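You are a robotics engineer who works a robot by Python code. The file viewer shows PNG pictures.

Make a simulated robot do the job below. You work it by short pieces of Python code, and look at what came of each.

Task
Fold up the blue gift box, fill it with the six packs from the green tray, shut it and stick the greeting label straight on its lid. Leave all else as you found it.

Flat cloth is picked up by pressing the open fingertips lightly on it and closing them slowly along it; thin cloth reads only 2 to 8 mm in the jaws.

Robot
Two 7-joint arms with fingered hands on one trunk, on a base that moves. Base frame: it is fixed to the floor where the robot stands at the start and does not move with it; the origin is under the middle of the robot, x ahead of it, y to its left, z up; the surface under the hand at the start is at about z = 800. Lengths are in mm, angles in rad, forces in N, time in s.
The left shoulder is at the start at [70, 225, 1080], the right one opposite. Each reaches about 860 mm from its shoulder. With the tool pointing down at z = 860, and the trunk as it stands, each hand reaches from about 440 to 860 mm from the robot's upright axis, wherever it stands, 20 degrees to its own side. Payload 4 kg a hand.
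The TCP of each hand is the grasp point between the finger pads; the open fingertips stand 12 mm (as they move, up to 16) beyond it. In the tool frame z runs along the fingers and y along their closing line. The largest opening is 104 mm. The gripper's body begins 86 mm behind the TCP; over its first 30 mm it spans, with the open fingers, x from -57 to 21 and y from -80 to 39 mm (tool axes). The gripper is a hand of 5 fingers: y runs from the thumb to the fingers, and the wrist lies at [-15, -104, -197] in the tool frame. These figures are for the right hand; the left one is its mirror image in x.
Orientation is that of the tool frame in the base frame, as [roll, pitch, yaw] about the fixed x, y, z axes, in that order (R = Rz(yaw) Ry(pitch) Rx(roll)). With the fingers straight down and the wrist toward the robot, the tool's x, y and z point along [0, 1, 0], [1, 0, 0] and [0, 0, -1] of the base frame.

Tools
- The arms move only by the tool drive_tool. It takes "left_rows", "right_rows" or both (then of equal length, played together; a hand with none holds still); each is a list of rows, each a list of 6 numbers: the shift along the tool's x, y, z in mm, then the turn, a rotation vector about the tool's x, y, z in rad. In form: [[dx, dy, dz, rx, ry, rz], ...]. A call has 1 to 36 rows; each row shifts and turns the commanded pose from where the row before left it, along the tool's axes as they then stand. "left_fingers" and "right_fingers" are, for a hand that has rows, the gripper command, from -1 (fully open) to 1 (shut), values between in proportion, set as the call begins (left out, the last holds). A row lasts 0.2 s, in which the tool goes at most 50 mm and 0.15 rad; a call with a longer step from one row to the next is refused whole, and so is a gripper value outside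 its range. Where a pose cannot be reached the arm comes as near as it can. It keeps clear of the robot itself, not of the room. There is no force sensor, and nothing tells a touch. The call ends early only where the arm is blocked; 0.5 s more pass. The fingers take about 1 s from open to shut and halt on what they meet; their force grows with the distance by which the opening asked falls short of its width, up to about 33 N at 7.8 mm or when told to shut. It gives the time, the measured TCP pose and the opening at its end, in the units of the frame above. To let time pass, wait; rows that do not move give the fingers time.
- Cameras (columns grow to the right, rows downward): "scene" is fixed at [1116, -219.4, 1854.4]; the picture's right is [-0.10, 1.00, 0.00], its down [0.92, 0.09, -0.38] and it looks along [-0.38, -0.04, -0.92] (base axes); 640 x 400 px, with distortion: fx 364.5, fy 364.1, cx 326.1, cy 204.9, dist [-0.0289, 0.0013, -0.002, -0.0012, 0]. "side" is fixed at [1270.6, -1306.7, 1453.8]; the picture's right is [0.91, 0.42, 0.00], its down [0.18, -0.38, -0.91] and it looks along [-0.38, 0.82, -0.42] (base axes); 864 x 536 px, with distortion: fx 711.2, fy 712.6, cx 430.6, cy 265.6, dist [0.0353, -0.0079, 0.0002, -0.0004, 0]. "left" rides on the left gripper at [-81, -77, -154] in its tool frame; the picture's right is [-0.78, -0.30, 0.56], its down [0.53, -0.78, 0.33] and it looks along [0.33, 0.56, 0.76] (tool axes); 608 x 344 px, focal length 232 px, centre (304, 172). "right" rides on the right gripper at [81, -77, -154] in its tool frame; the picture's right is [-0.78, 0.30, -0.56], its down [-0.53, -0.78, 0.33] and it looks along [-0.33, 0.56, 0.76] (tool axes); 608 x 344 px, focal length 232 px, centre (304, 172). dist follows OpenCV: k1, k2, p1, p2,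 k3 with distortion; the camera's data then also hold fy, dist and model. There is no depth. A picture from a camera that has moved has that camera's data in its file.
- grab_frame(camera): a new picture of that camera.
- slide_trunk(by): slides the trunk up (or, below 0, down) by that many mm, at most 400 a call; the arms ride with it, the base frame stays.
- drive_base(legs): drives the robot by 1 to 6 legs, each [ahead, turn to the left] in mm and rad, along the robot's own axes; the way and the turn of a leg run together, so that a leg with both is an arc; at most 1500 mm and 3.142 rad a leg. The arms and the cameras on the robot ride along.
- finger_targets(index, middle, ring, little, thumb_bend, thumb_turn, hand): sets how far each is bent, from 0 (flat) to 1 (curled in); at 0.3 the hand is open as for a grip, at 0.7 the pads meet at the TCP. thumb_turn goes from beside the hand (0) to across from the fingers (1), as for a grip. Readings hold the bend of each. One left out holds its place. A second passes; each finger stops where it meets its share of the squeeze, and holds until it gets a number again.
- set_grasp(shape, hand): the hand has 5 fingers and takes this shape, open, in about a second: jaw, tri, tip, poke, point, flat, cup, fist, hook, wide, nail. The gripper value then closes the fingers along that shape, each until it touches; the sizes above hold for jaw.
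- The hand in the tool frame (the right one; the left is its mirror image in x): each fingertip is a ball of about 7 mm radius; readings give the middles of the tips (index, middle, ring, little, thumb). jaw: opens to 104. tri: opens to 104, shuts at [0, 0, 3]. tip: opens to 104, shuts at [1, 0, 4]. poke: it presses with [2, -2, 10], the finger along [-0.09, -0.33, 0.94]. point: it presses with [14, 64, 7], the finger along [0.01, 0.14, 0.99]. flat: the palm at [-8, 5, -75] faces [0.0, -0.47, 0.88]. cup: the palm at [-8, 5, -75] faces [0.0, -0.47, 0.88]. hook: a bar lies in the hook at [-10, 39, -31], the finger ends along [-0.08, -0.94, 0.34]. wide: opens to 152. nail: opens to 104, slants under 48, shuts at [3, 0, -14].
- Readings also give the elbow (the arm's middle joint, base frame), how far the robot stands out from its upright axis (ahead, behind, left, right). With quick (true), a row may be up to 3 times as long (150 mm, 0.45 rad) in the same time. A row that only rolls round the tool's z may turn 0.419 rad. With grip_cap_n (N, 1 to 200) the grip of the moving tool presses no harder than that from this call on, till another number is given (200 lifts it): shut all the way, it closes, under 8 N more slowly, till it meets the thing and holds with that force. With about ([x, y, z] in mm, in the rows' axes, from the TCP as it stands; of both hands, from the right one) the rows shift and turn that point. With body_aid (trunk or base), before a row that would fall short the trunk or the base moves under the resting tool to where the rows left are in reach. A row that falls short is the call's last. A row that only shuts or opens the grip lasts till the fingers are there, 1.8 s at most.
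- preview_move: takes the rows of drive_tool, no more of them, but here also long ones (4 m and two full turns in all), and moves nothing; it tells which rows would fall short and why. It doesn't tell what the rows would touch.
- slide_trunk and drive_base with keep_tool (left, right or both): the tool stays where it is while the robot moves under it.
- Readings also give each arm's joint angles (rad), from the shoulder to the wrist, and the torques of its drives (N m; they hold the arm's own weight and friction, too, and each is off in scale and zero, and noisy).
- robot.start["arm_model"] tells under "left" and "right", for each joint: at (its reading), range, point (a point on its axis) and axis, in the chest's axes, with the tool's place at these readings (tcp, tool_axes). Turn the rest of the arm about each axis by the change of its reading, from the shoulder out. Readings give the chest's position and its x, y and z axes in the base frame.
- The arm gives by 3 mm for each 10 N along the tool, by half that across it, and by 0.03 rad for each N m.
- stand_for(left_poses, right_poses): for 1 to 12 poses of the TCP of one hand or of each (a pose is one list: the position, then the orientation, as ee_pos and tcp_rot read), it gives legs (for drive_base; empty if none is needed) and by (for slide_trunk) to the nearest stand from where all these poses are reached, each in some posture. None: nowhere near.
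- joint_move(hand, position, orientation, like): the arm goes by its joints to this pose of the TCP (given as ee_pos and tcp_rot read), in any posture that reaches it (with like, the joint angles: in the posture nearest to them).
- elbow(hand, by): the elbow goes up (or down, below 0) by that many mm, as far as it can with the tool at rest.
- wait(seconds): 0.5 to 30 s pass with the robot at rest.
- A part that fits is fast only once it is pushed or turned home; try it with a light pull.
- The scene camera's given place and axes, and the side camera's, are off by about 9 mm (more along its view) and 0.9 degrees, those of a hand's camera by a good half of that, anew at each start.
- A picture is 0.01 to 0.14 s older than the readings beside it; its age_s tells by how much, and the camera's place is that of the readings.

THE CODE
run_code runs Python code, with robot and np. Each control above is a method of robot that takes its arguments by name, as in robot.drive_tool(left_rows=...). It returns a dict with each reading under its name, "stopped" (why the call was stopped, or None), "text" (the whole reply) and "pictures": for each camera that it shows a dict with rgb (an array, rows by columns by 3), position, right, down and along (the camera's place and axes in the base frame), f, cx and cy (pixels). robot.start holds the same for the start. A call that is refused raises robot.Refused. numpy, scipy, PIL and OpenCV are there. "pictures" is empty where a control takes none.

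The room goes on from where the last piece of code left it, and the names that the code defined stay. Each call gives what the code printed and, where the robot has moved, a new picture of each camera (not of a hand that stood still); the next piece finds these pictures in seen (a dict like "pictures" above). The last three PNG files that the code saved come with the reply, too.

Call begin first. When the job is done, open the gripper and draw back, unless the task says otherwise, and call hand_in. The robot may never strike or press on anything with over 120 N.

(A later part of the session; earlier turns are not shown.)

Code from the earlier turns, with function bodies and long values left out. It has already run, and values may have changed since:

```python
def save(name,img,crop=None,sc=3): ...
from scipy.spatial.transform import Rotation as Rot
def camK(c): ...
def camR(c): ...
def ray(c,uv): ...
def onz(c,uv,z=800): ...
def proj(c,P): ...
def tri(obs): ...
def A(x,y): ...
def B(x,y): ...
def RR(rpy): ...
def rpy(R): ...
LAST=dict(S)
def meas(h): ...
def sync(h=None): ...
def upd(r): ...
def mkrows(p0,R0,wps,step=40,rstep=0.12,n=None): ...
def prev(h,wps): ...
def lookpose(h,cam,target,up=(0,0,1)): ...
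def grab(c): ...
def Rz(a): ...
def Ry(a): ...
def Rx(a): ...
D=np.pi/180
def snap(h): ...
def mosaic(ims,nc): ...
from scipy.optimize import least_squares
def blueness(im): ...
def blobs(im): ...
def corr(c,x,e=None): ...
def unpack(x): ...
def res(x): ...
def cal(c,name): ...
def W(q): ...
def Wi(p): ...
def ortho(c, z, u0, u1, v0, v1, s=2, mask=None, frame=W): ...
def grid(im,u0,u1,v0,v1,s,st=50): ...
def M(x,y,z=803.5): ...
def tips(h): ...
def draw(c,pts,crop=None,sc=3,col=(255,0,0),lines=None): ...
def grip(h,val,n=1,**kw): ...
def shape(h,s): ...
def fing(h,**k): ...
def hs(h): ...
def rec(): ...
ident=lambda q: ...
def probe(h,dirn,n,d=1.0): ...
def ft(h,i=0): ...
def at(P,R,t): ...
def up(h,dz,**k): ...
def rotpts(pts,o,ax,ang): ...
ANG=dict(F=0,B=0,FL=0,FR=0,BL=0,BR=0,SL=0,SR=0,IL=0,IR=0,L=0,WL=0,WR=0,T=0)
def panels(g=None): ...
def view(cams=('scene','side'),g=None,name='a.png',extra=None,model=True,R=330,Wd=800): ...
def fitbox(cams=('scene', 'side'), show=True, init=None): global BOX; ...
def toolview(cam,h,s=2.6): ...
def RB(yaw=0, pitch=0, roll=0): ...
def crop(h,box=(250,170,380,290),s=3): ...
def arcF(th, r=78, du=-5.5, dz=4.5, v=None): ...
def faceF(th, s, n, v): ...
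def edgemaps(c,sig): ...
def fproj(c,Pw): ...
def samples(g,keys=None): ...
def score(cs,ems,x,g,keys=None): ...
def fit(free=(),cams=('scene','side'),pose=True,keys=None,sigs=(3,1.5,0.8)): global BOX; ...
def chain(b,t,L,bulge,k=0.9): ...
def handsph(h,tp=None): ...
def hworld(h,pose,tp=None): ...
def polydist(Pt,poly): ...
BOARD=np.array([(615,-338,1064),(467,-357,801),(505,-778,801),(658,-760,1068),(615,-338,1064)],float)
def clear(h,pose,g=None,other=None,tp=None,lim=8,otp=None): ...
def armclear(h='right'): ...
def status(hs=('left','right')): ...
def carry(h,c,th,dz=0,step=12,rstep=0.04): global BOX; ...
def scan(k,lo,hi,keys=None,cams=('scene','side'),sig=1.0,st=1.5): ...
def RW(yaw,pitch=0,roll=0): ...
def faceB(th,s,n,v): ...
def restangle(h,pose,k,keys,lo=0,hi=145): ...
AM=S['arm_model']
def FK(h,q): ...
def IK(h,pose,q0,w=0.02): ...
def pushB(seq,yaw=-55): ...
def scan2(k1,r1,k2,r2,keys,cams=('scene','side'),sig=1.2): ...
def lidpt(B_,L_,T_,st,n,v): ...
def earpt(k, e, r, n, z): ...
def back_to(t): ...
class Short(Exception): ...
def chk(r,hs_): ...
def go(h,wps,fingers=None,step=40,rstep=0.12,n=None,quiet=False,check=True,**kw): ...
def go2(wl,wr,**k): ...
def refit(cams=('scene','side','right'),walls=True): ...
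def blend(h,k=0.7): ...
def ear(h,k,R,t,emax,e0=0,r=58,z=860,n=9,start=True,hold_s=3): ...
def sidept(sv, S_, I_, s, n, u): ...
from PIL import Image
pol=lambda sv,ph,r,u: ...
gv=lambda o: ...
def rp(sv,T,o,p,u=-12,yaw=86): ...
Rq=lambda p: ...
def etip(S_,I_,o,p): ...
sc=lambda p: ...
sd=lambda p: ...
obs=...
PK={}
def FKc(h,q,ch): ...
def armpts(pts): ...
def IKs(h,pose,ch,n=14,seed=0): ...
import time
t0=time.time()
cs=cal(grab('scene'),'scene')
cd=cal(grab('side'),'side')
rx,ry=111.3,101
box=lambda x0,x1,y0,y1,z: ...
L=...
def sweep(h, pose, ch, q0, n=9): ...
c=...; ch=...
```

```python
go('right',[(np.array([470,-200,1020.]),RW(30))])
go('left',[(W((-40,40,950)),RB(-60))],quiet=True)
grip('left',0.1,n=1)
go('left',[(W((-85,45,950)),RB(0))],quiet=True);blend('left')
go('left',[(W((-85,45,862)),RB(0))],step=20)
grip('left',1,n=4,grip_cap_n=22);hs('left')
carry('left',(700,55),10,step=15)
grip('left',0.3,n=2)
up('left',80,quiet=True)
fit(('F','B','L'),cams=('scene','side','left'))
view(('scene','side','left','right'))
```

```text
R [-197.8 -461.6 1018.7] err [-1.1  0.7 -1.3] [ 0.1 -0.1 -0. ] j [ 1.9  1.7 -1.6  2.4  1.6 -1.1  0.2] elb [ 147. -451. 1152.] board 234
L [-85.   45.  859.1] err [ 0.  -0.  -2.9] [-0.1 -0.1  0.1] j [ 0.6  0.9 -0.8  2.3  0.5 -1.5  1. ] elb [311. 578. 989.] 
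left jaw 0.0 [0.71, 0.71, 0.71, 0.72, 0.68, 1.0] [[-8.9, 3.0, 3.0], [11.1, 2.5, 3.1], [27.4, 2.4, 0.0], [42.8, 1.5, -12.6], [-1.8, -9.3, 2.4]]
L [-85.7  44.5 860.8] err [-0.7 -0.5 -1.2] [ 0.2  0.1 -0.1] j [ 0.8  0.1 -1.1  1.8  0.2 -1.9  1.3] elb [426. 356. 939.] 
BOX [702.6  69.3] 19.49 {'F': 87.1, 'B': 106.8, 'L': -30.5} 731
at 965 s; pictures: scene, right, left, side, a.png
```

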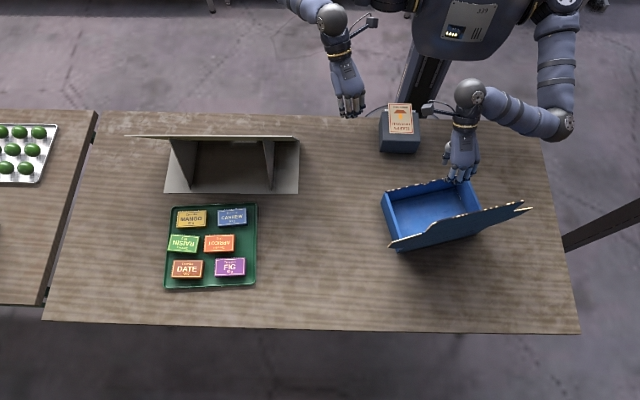

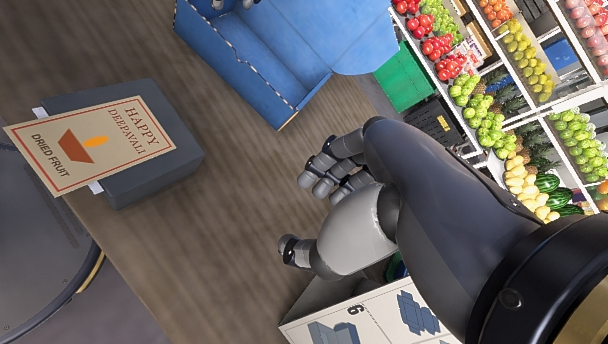

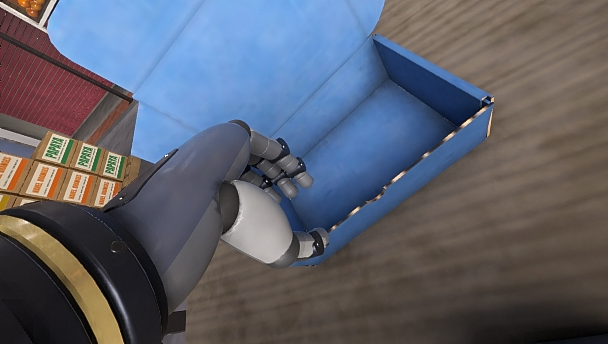

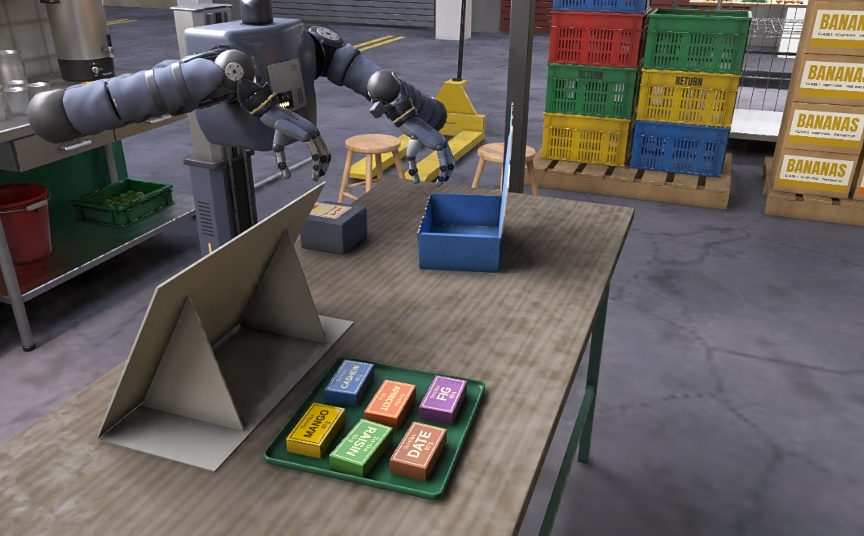

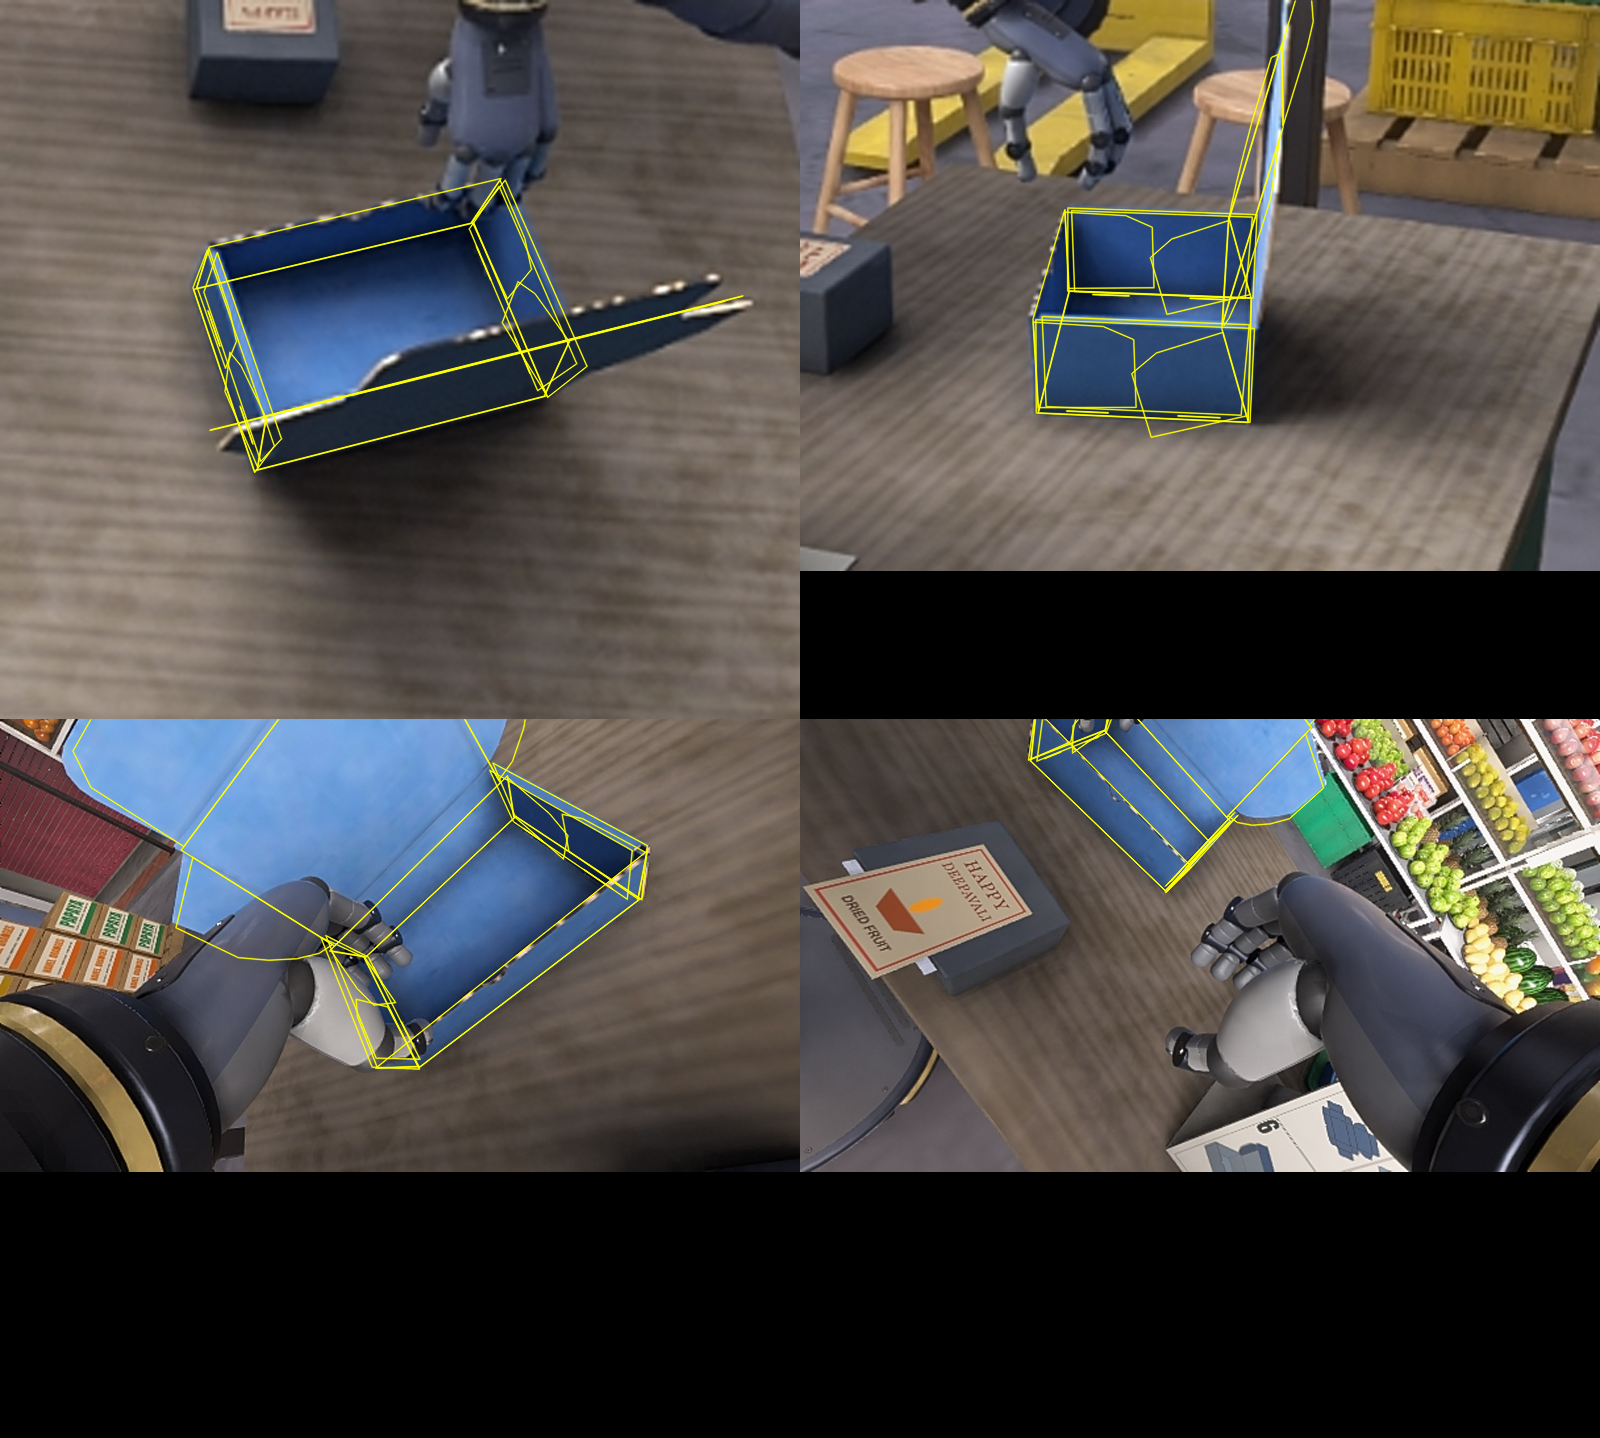

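```python
ANG.update(F=87,B=87,L=-1)
fit((),cams=('scene','side','left'),sigs=(2,1))
q=np.array(LAST['right_joint angles'])
tgt=(np.array([290,-420,930.]),RW(-5,10))
prev('right',[(np.array([380,-300,1000.]),RW(10,5)),tgt])
go('right',[(np.array([380,-300,1000.]),RW(10,5)),tgt])
c=cal(grab('right'),'right')
circ=lambda x,y,z:np.array([(x+270*np.cos(a),y+270*np.sin(a),z) for a in np.linspace(0,6.3,40)])
Image.fromarray(draw(c,None,None,2.8,lines=[circ(340,-500,0)])).save('a.png')
```

```text
BOX [701.   69.2] 19.09 {} 876
right hand would fall short: row 1, 2, 3, 4 (row 1: joint 4 at its end (1 is at the shoulder); short by 10.0 mm and 0.035 rad; another posture of the arm reaches the last pose; with body_aid the robot looks for a place from which the rows are in reach)
right fingertips at the last pose, as now bent (base frame): [[317.0, -416.0, 931.0], [315.0, -433.0, 932.0], [313.0, -450.0, 935.0], [313.0, -464.0, 948.0], [262.0, -418.0, 923.0]]
!! ['right hand out of reach, approached as far as the arm can: row 2 (row 2: joint 4 at its end (1 is at the shoulder); short by 11.0 mm and 0.035 rad)'] None [(np.float64(242.7250502111397), 0.4863997541308798)]
R [-354.6 -206.3 1011. ] err [193.8 121.6  81. ] [-1.6  8.2 26.6] j [ 1.9  2.  -1.6  2.5  1.6 -1.2  0.2] elb [  68. -432. 1124.] board 265
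Traceback (most recent call last):
  File "code121", line 6, in <module>
    go('right',[(np.array([380,-300,1000.]),RW(10,5)),tgt])
    ~~^^^^^^^^^^^^^^^^^^^^^^^^^^^^^^^^^^^^^^^^^^^^^^^^^^^^^
  File "code56", line 18, in go
    CMD[h]=(p,R);chk(r,[h])
                 ~~~^^^^^^^
  File "code56", line 9, in chk
    raise Short()
Short
at 967 s; pictures: scene, right, side
```

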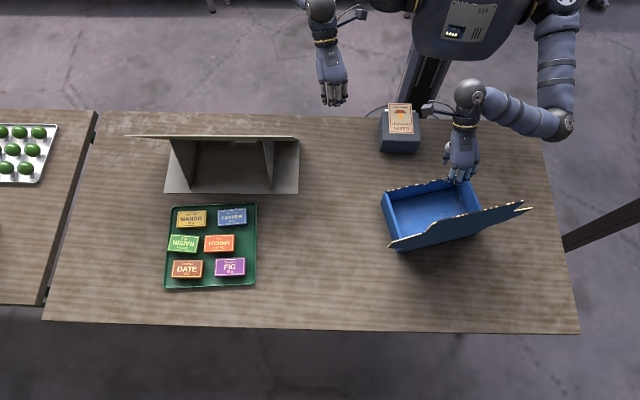

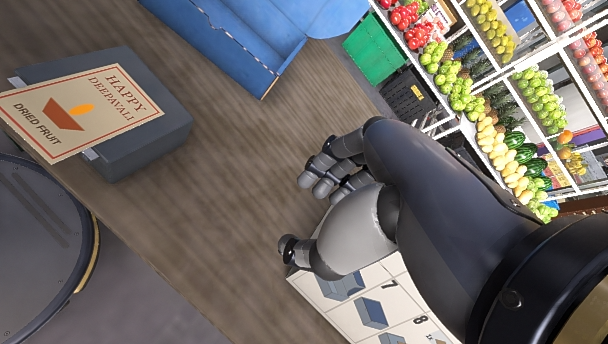

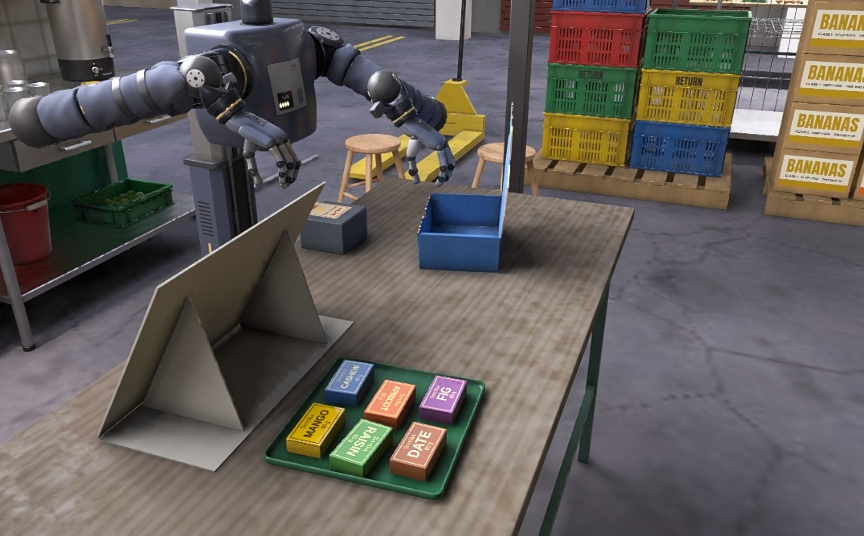

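```python
sync()
upd(robot.slide_trunk(by=170));sync();status();print(LAST['chest position'],LAST['stands out'])
ql=np.array([0.25,0.55,-0.3,1.9,0.3,-1.5,0.3])
p,R,pts,_=FK('right',ql);print(p.round(),R.round(2),pts[3].round(),pts[5].round())
tgt=(np.array([330,-400,1020.]),RW(-10,10))
q,e=IK('right',tgt,np.array([0.1,0.7,-0.2,1.8,0.5,-1.5,0.3]));print(q.round(2),e,FK('right',q)[2][3].round())
qp=np.array([1.4,0.25,0.0,1.9,0,0.3,0]);p,R,pts,_=FK('right',qp);print(p.round(),pts[3].round(),pts[5].round())
def jm(h,q):
    p,R,_,_=FK(h,q);r=upd(robot.joint_move(hand=h,position=p.tolist(),orientation=Rot.from_matrix(R).as_euler('xyz').tolist(),like=list(map(float,q))));sync(h);status([h]);return r
```

```text
L [ -83.6   45.6 1109.3] err [0. 0. 0.] [0. 0. 0.] j [ 1.1  0.2 -1.1  1.9  0.5 -2.   1.4] elb [ 476.  366. 1180.] 
R [-356.6 -206.8 1180.7] err [0. 0. 0.] [0. 0. 0.] j [ 1.9  2.  -1.6  2.5  1.6 -1.2  0.2] elb [  65. -428. 1287.] board 370
[112.0, 102.0, 1325.7] [557.0, 270.0, 330.0, 599.0]
[ 621. -190.  939.] [[-0.1  1.  -0.1]
 [ 1.   0.  -0.2]
 [-0.2 -0.1 -1. ]] [ 270. -291. 1055.] [ 542. -173. 1148.]
[-0.6  0.2  1.2  2.3  1.2 -1.4 -0.5] 0.06198015763737893 [  -6. -193. 1062.]
[ 414. -145. 1812.] [ 500. -205. 1291.] [ 473. -185. 1600.]
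at 969 s; pictures: scene, right, left, side
```

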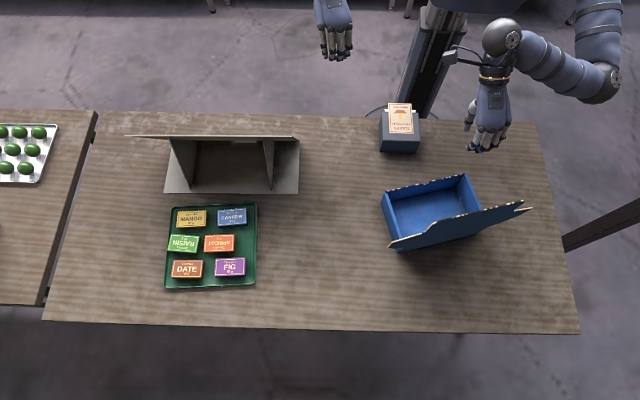

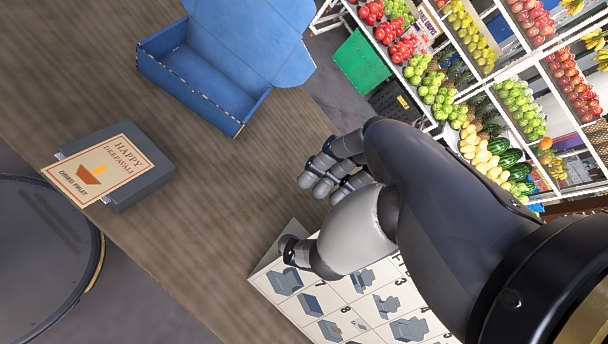

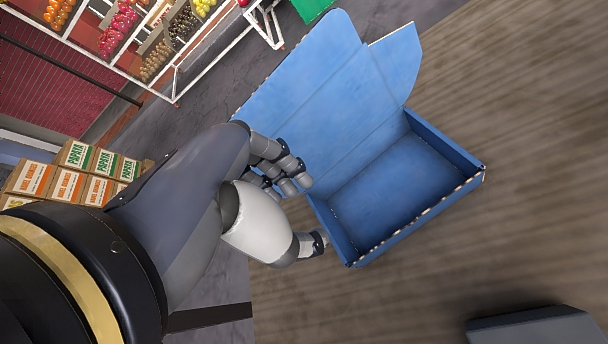

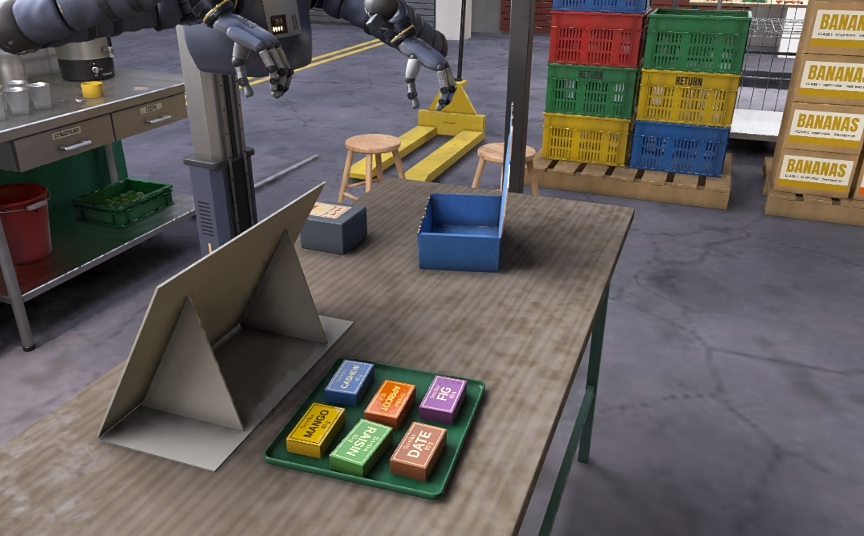

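```python
wp=[(np.array([400,-350,1080.]),RW(10,5)),(np.array([300,-460,1000.]),RW(-5,10))]
r=prev('right',wp)
if 'every row' in r['text']:
    go('right',wp)
    c=cal(grab('right'),'right')
    circ=lambda x,y,z:np.array([(x+270*np.cos(a),y+270*np.sin(a),z) for a in np.linspace(0,6.3,40)])
    Image.fromarray(draw(c,None,None,2.8,lines=[circ(340,-500,0)])).save('a.png')
```

```text
every row is in reach
right fingertips at the last pose, as now bent (base frame): [[328.0, -457.0, 1002.0], [327.0, -473.0, 1003.0], [325.0, -490.0, 1006.0], [324.0, -504.0, 1018.0], [274.0, -458.0, 993.0]]
R [-552.3 -368.7 1000.1] err [-0.3  0.2  0.1] [-0.1  0.1  0.1] j [ 1.6  2.6 -2.1  2.   1.9 -0.5 -0.8] elb [ -83. -320. 1304.] board 407
at 972 s; pictures: scene, right, side, a.png
```

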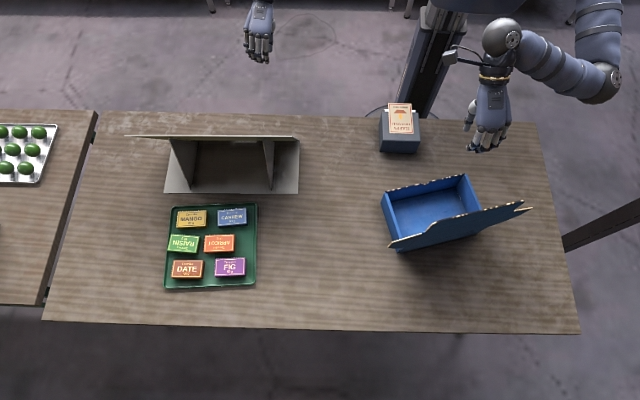

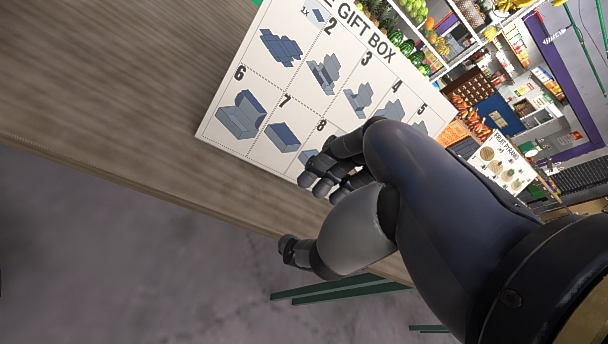

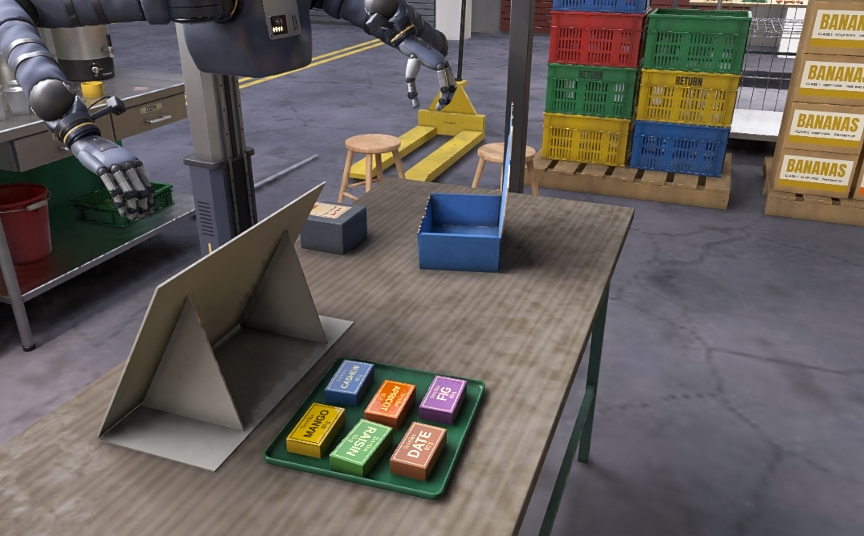

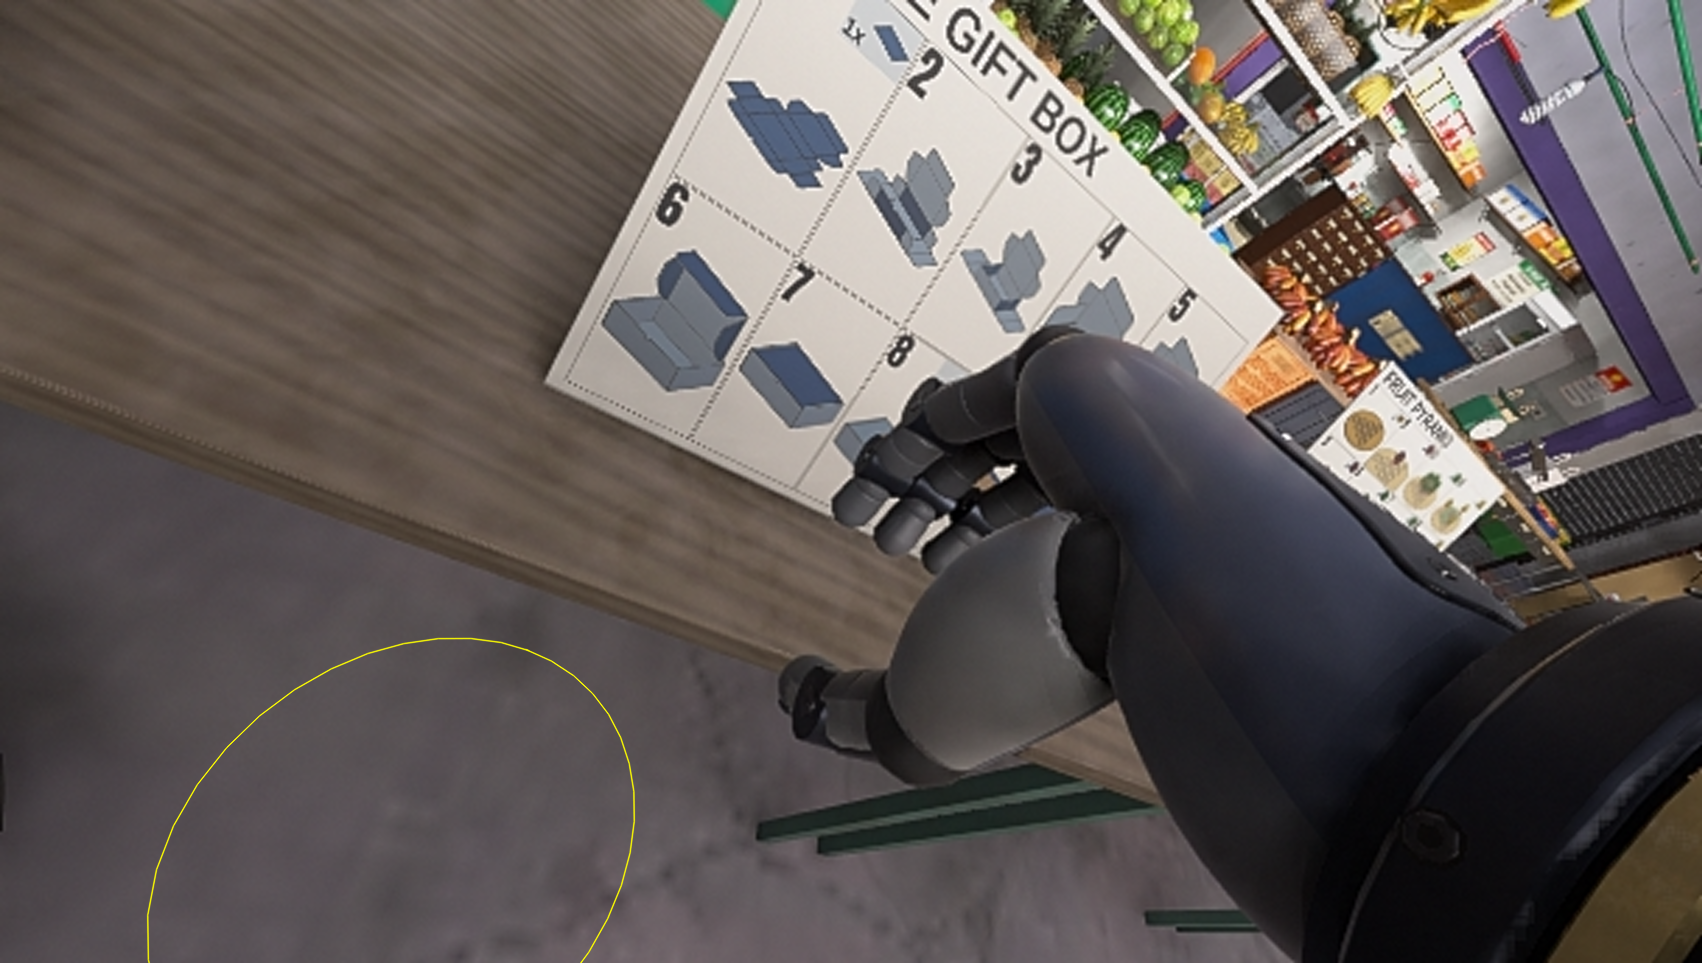

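```python
go('right',[(np.array([400,-400,1100.]),RW(10,10)),(np.array([560,-330,1230.]),RW(25,30))])
qp=np.array([1.4,0.25,0.0,1.9,0,0.3,0])
try:
    jm('right',qp)
except Exception as e: print('refused',e)
go('left',[(np.array([620,150,1210.]),RW(-20,25))])
print(LAST['stands out'])
```

```text
R [-262.3 -331.9 1230.5] err [ 1.5 -0.7  0.5] [-0.2 -0.   0. ] j [ 1.6  1.9 -1.5  2.   2.2 -0.6 -0.6] elb [  88. -438. 1330.] board 313
R [-340.2 -107.8 1815.3] err [0. 0. 0.] [0. 0. 0.] j [ 1.4  0.3 -0.   1.9  0.   0.3  0. ] elb [ 500. -204. 1293.] board 240
L [ -49.8  103.8 1212.2] err [0.3 0.9 2.2] [ 0.3 -0.2  0.2] j [ 1.2  0.6 -1.1  2.3  0.5 -1.5  1.1] elb [ 440.  511. 1228.] 
[557.0, 270.0, 484.0, 367.0]
at 980 s; pictures: scene, right, left, side
```

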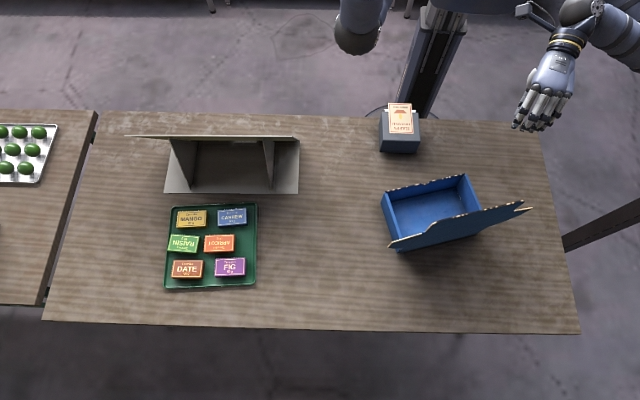

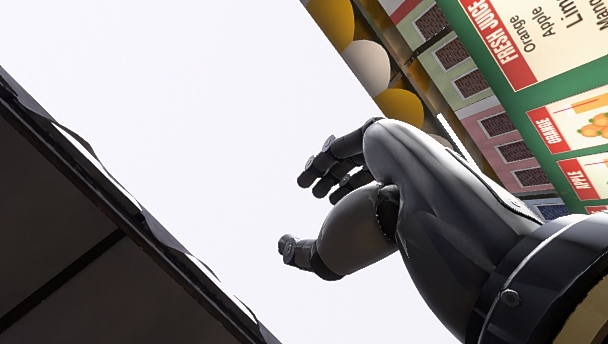

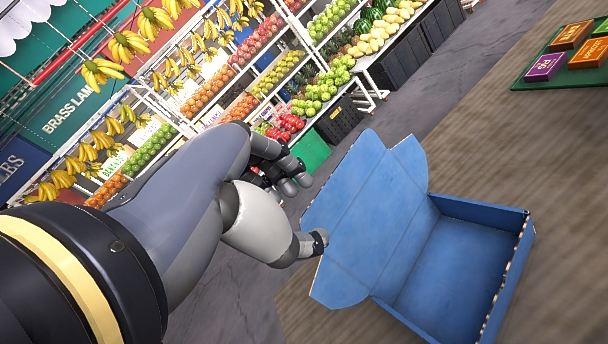

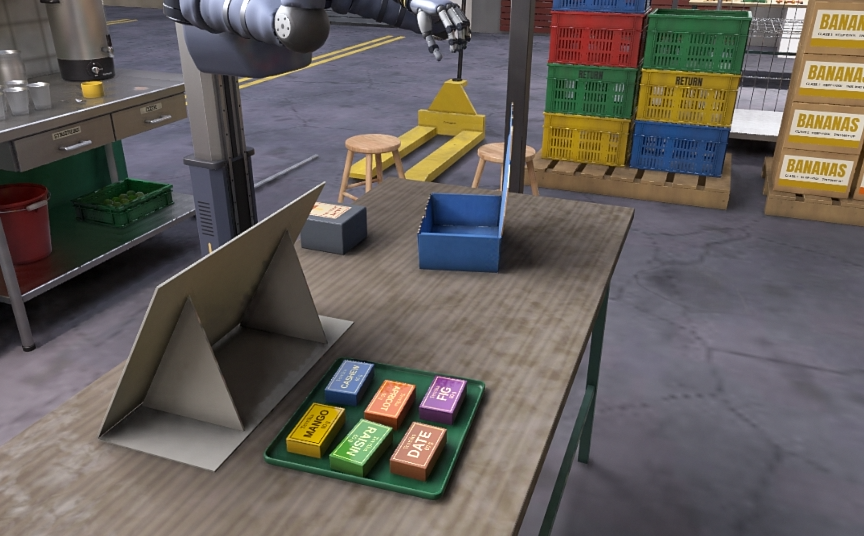

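```python
for j6 in (-1.3,1.3):
    print(j6,FK('right',np.array([1.3,0.25,0,2.0,0,j6,0]))[0].round())
qp=np.array([1.3,0.25,0,2.0,0,-1.3,0])
if FK('right',qp)[0][0]<500: qp[5]=1.3
jm('right',qp);print(LAST['stands out'])
def drive(legs):
    r=upd(robot.drive_base(legs=legs));sync();print(LAST['robot x, y, heading'],r.get('stopped'));return r
drive([[0,-np.pi/2]])
x,y,h=LAST['robot x, y, heading']
drive([[y+500,0]])
x,y,h=LAST['robot x, y, heading']
drive([[0,-h]])
status()
```

```text
-1.3 [ 683. -209. 1627.]
1.3 [ 265. -106. 1624.]
R [-107.8 -259.3 1624.7] err [0. 0. 0.] [0. 0. 0.] j [-0.1  2.3  0.6  2.   0.3 -1.   1.8] elb [ 217. -359. 1552.] board 495
[594.0, 270.0, 484.0, 543.0]
[108.6, 103.3, -1.556] None
[115.6, -500.2, -1.563] None
[116.6, -496.9, -0.013] None
L [-242.4 -474.8 1212.1] err [0. 0. 0.] [0. 0. 0.] j [ 1.2  0.6 -1.1  2.3  0.5 -1.5  1.1] elb [ 453.  -96. 1228.] 
R [-307.2 -835.5 1627.9] err [0. 0. 0.] [0. 0. 0.] j [-0.1  2.3  0.5  2.   0.3 -1.   1.8] elb [ 214. -962. 1552.] board 485
at 998 s; pictures: scene, right, left, side
```

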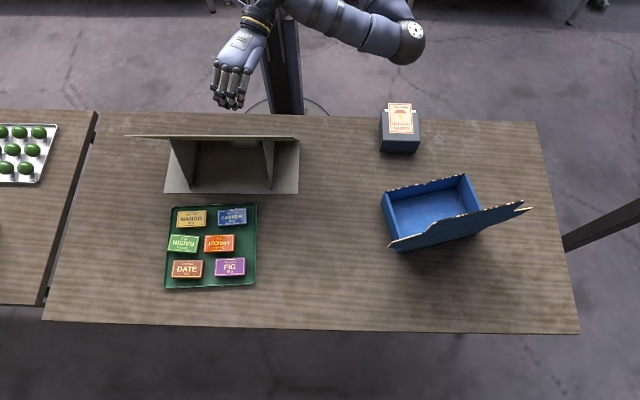

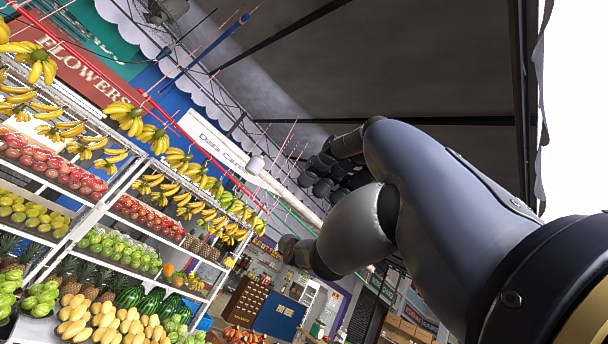

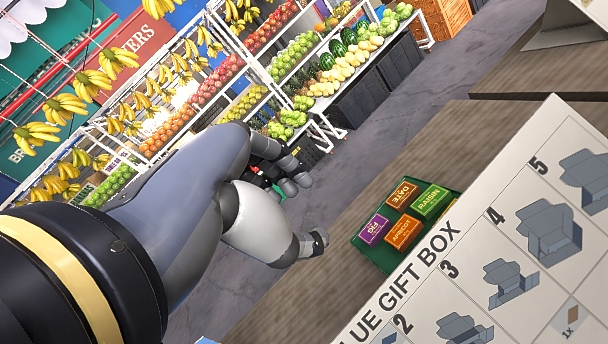

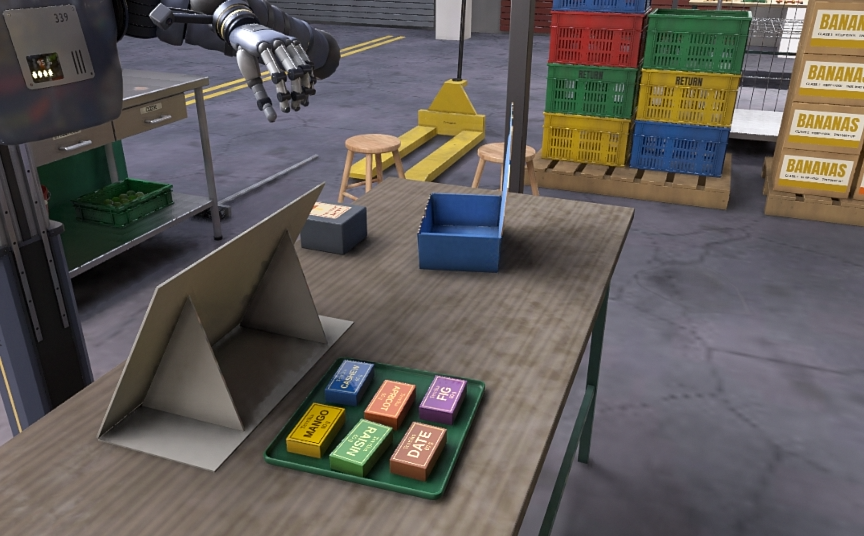

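```python
cs=cal(grab('scene'),'scene');cd=cal(grab('side'),'side')
rx,ry,_=LAST['robot x, y, heading'];cz=LAST['chest position'][2]
box=lambda x0,x1,y0,y1,z:np.array([(rx+x0,ry+y0,z),(rx+x1,ry+y0,z),(rx+x1,ry+y1,z),(rx+x0,ry+y1,z),(rx+x0,ry+y0,z)])
L=[box(-190,-70,-75,75,z) for z in (600,800)]+[box(-90,170,-160,160,cz-200)]
Image.fromarray(draw(cd,None,(0,0,330,480),3,lines=L)).save('a.png')
Image.fromarray(draw(cs,None,(170,0,400,150),6,lines=L)).save('b.png')
print(onz(cs,[(150,113.3),(230,114.5),(330,117)],800).round())
```

```text
[[ 404. -885.  800.]
 [ 383. -607.  800.]
 [ 361. -262.  800.]]
at 998 s; pictures: a.png, b.png
```

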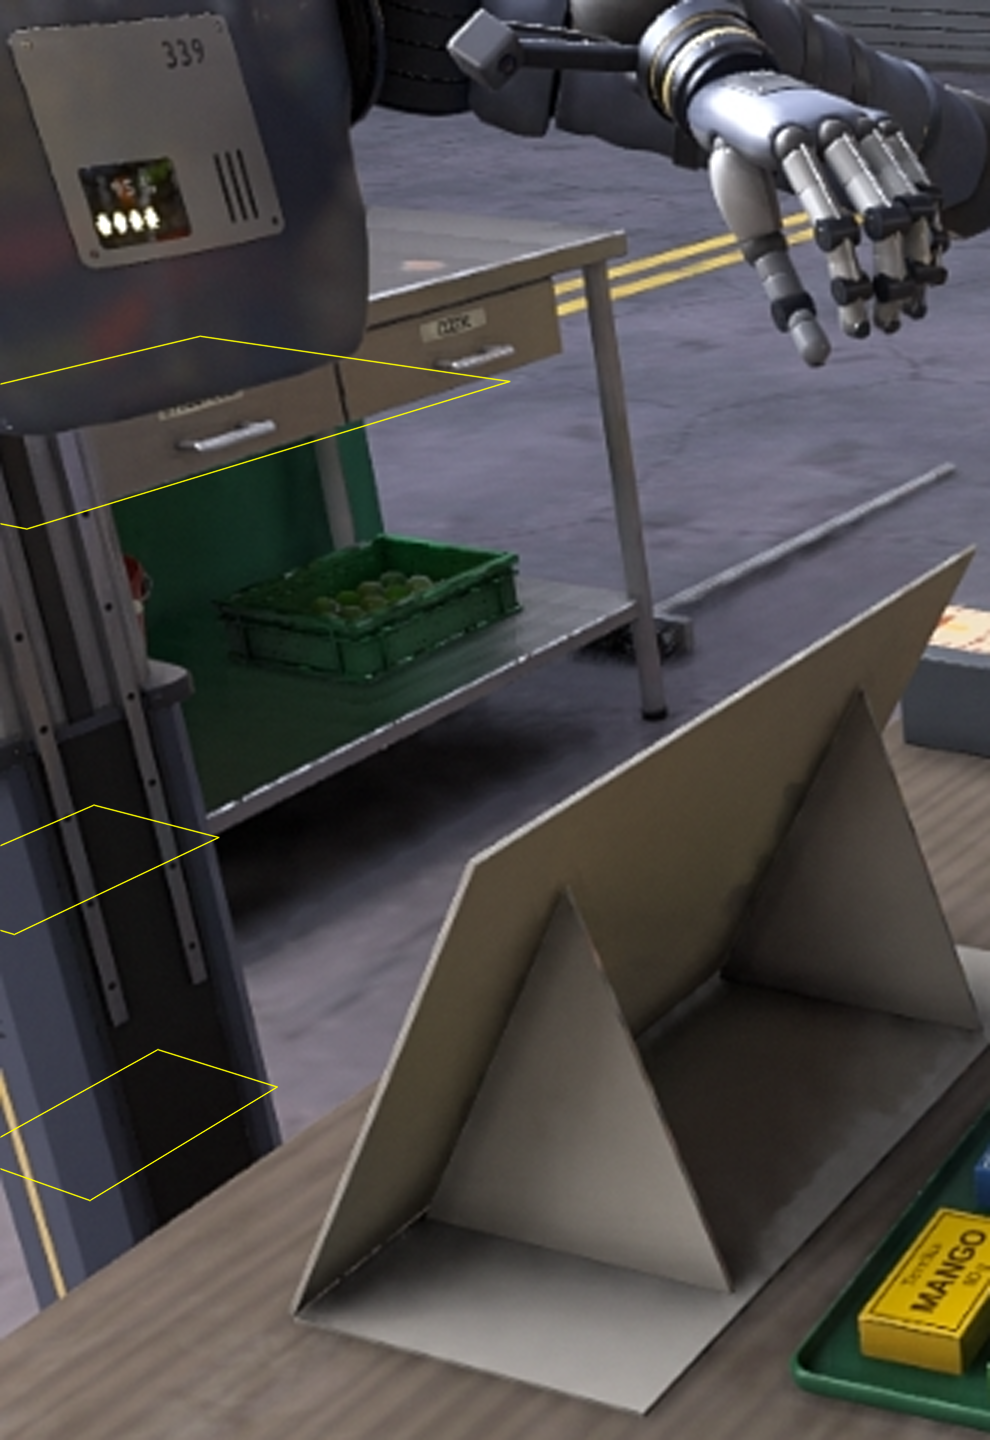

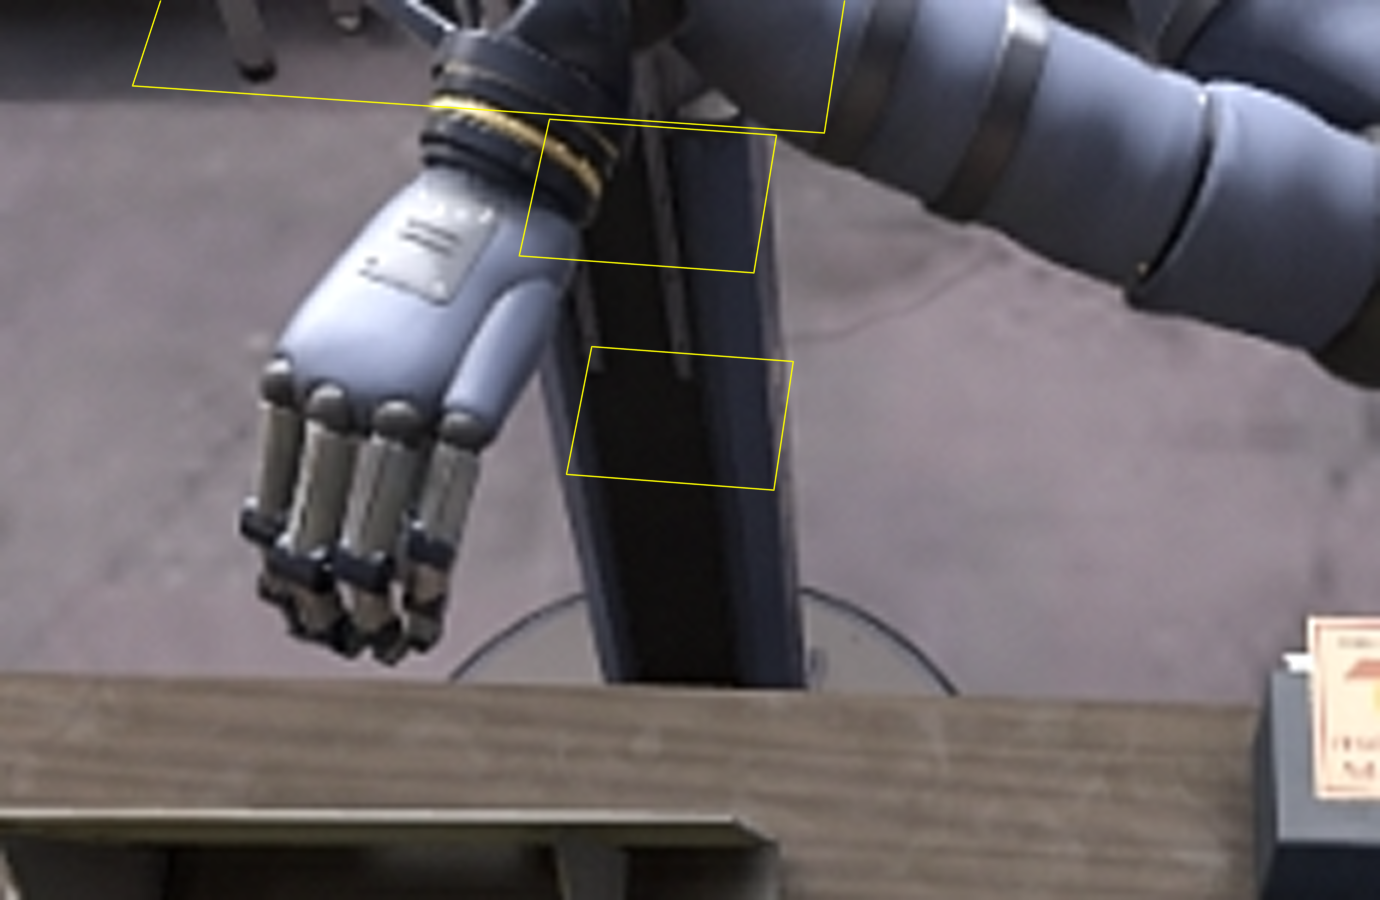

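```python
drive([[220,0]])
x,y,h=LAST['robot x, y, heading']
drive([[0,-12*D-h]])
status()
def armc(h='left'):
    _,_,pts,_=FK(h,np.array(LAST[h+'_joint angles']));P,r=armpts(pts);return round(float((polydist(P,BOARD)-r).min()))
print(armc())
ch=(*LAST['chest position'],LAST['robot x, y, heading'][2]/D)
for k in PK:
    p,yw=PK[k];ro=10 if p[0]>900 else 0
    pose=(np.array([p[0]-8,p[1],822]),RW(yw-90,0,ro))
    o=sweep('left',pose,ch,[0.9,0.5,-0.7,1.3,1.5,-1.4,-1.0],5)
    print(' ',k,[a[0] for a in o],o[3] if len(o)>3 else None)
```

```text
[337.2, -503.6, -0.017] None
[335.1, -501.7, -0.203] None
L [ -73.7 -641.8 1211.8] err [0. 0. 0.] [0. 0. 0.] j [ 1.2  0.6 -1.1  2.3  0.5 -1.5  1.1] elb [ 740. -169. 1226.] 
R [-203.8 -982.7 1627. ] err [0. 0. 0.] [0. 0. 0.] j [-0.1  2.3  0.5  2.   0.3 -1.   1.8] elb [ 344. -974. 1553.] board 458
174
  MANGO [-43, 0, 43, 82, 89] (82, [1.0, 0.3, -1.8, 1.5, 1.0, -0.5, 0.1], [732.0, -260.0, 1157.0])
  CASHEW [7, 31, 52, 69, 79] (69, [1.0, 0.7, -1.8, 1.7, 0.8, -0.5, 0.2], [702.0, -150.0, 1171.0])
  RAISIN [-42, 3, 55, 100, 138] (100, [1.1, 0.2, -1.8, 1.1, 1.7, -0.5, -0.7], [742.0, -299.0, 1171.0])
  APRICOT [21, 62, 95, 122, 143] (122, [1.1, 0.5, -1.8, 1.4, 1.5, -0.4, -0.5], [729.0, -197.0, 1180.0])
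  DATE [-31, 18, 66, 105, 138] (105, [1.1, 0.3, -1.8, 1.0, 1.6, -0.4, -0.7], [744.0, -293.0, 1175.0])
  FIG [48, 88, 118, 142, 160] (142, [1.1, 0.6, -1.8, 1.3, 1.5, -0.4, -0.6], [727.0, -182.0, 1189.0])
at 1001 s; pictures: scene, right, left, side
```

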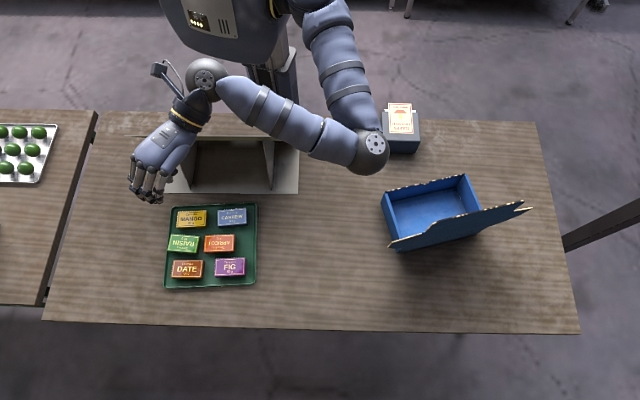

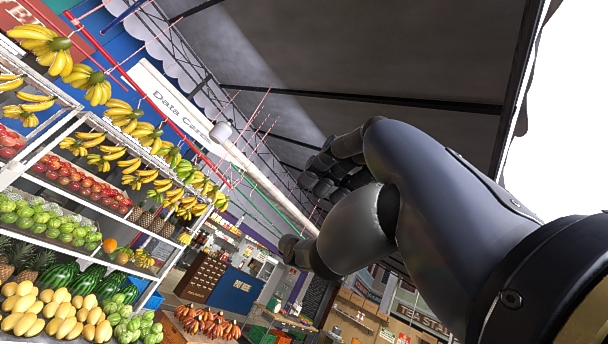

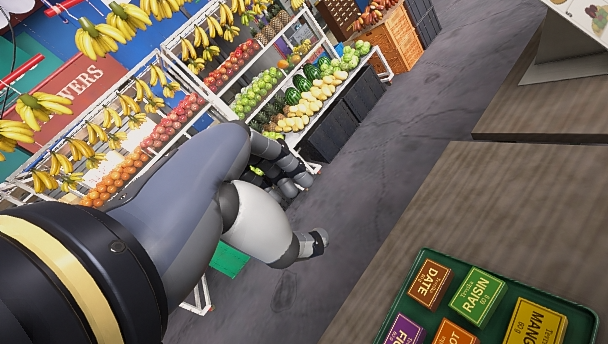

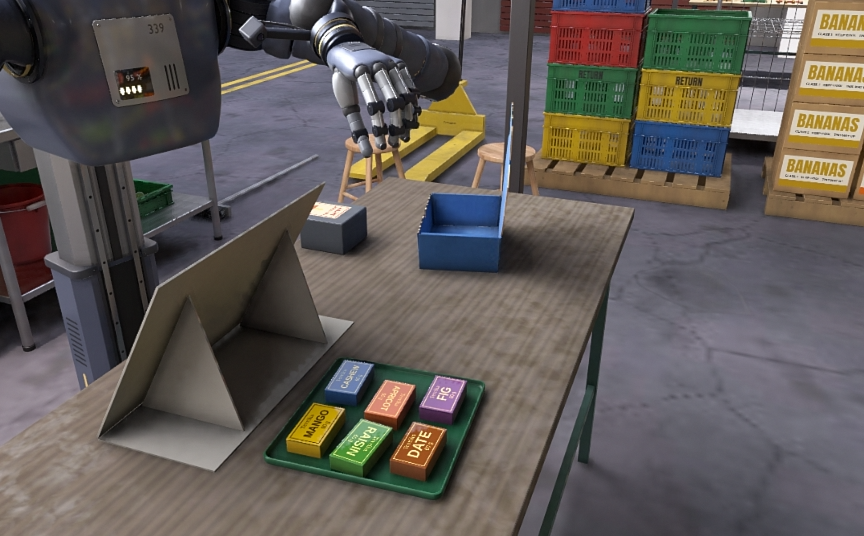

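```python
def packlines(p,yw,h=24.5):
    c=np.array([(-25,-42.7),(-25,42.7),(25,42.7),(25,-42.7),(-25,-42.7)]);R=Rz(yw*D)[:2,:2]
    xy=c@R.T+p[:2];return [np.c_[xy,np.full(5,p[2])]]
def gpose(k,z,ro=0,dy=0):
    p,yw=PK[k];R=RW(yw-90,0,ro);return (np.array([p[0],p[1],z])-R@np.array([6,dy,0.]),R)
def hover(k,ro=0,z=875):
    go('left',[gpose(k,980,ro)],quiet=True);blend('left');a=armc()
    assert a>70,a
    go('left',[gpose(k,z,ro)]);print('arm',a,armc())
    c=cal(grab('left'),'left');L=sum([packlines(*PK[j]) for j in PK],[])
    Image.fromarray(draw(c,None,(130,30,480,330),4.5,lines=L)).save('a.png')
shape('left','jaw');grip('left',gv(101),n=1)
go('left',[(np.array([880,-520,1120.]),RW(-65,10))]);print(armc())
hover('FIG',8)
```

```text
L [ -22.2 -615.9 1120. ] err [ 1.4 -0.6 -0. ] [-0.2  0.1  0. ] j [ 1.1  0.8 -1.1  1.9  1.3 -1.   0.1] elb [ 709. -113. 1232.] 
195
L [   7.3 -607.2  875. ] err [ 0.8 -1.2  0.8] [0.1 0.2 0.2] j [ 0.9  0.7 -1.3  1.4  1.3 -0.7 -0.6] elb [ 699. -161. 1155.] 
arm 168 134
at 1007 s; pictures: scene, left, side, a.png
```

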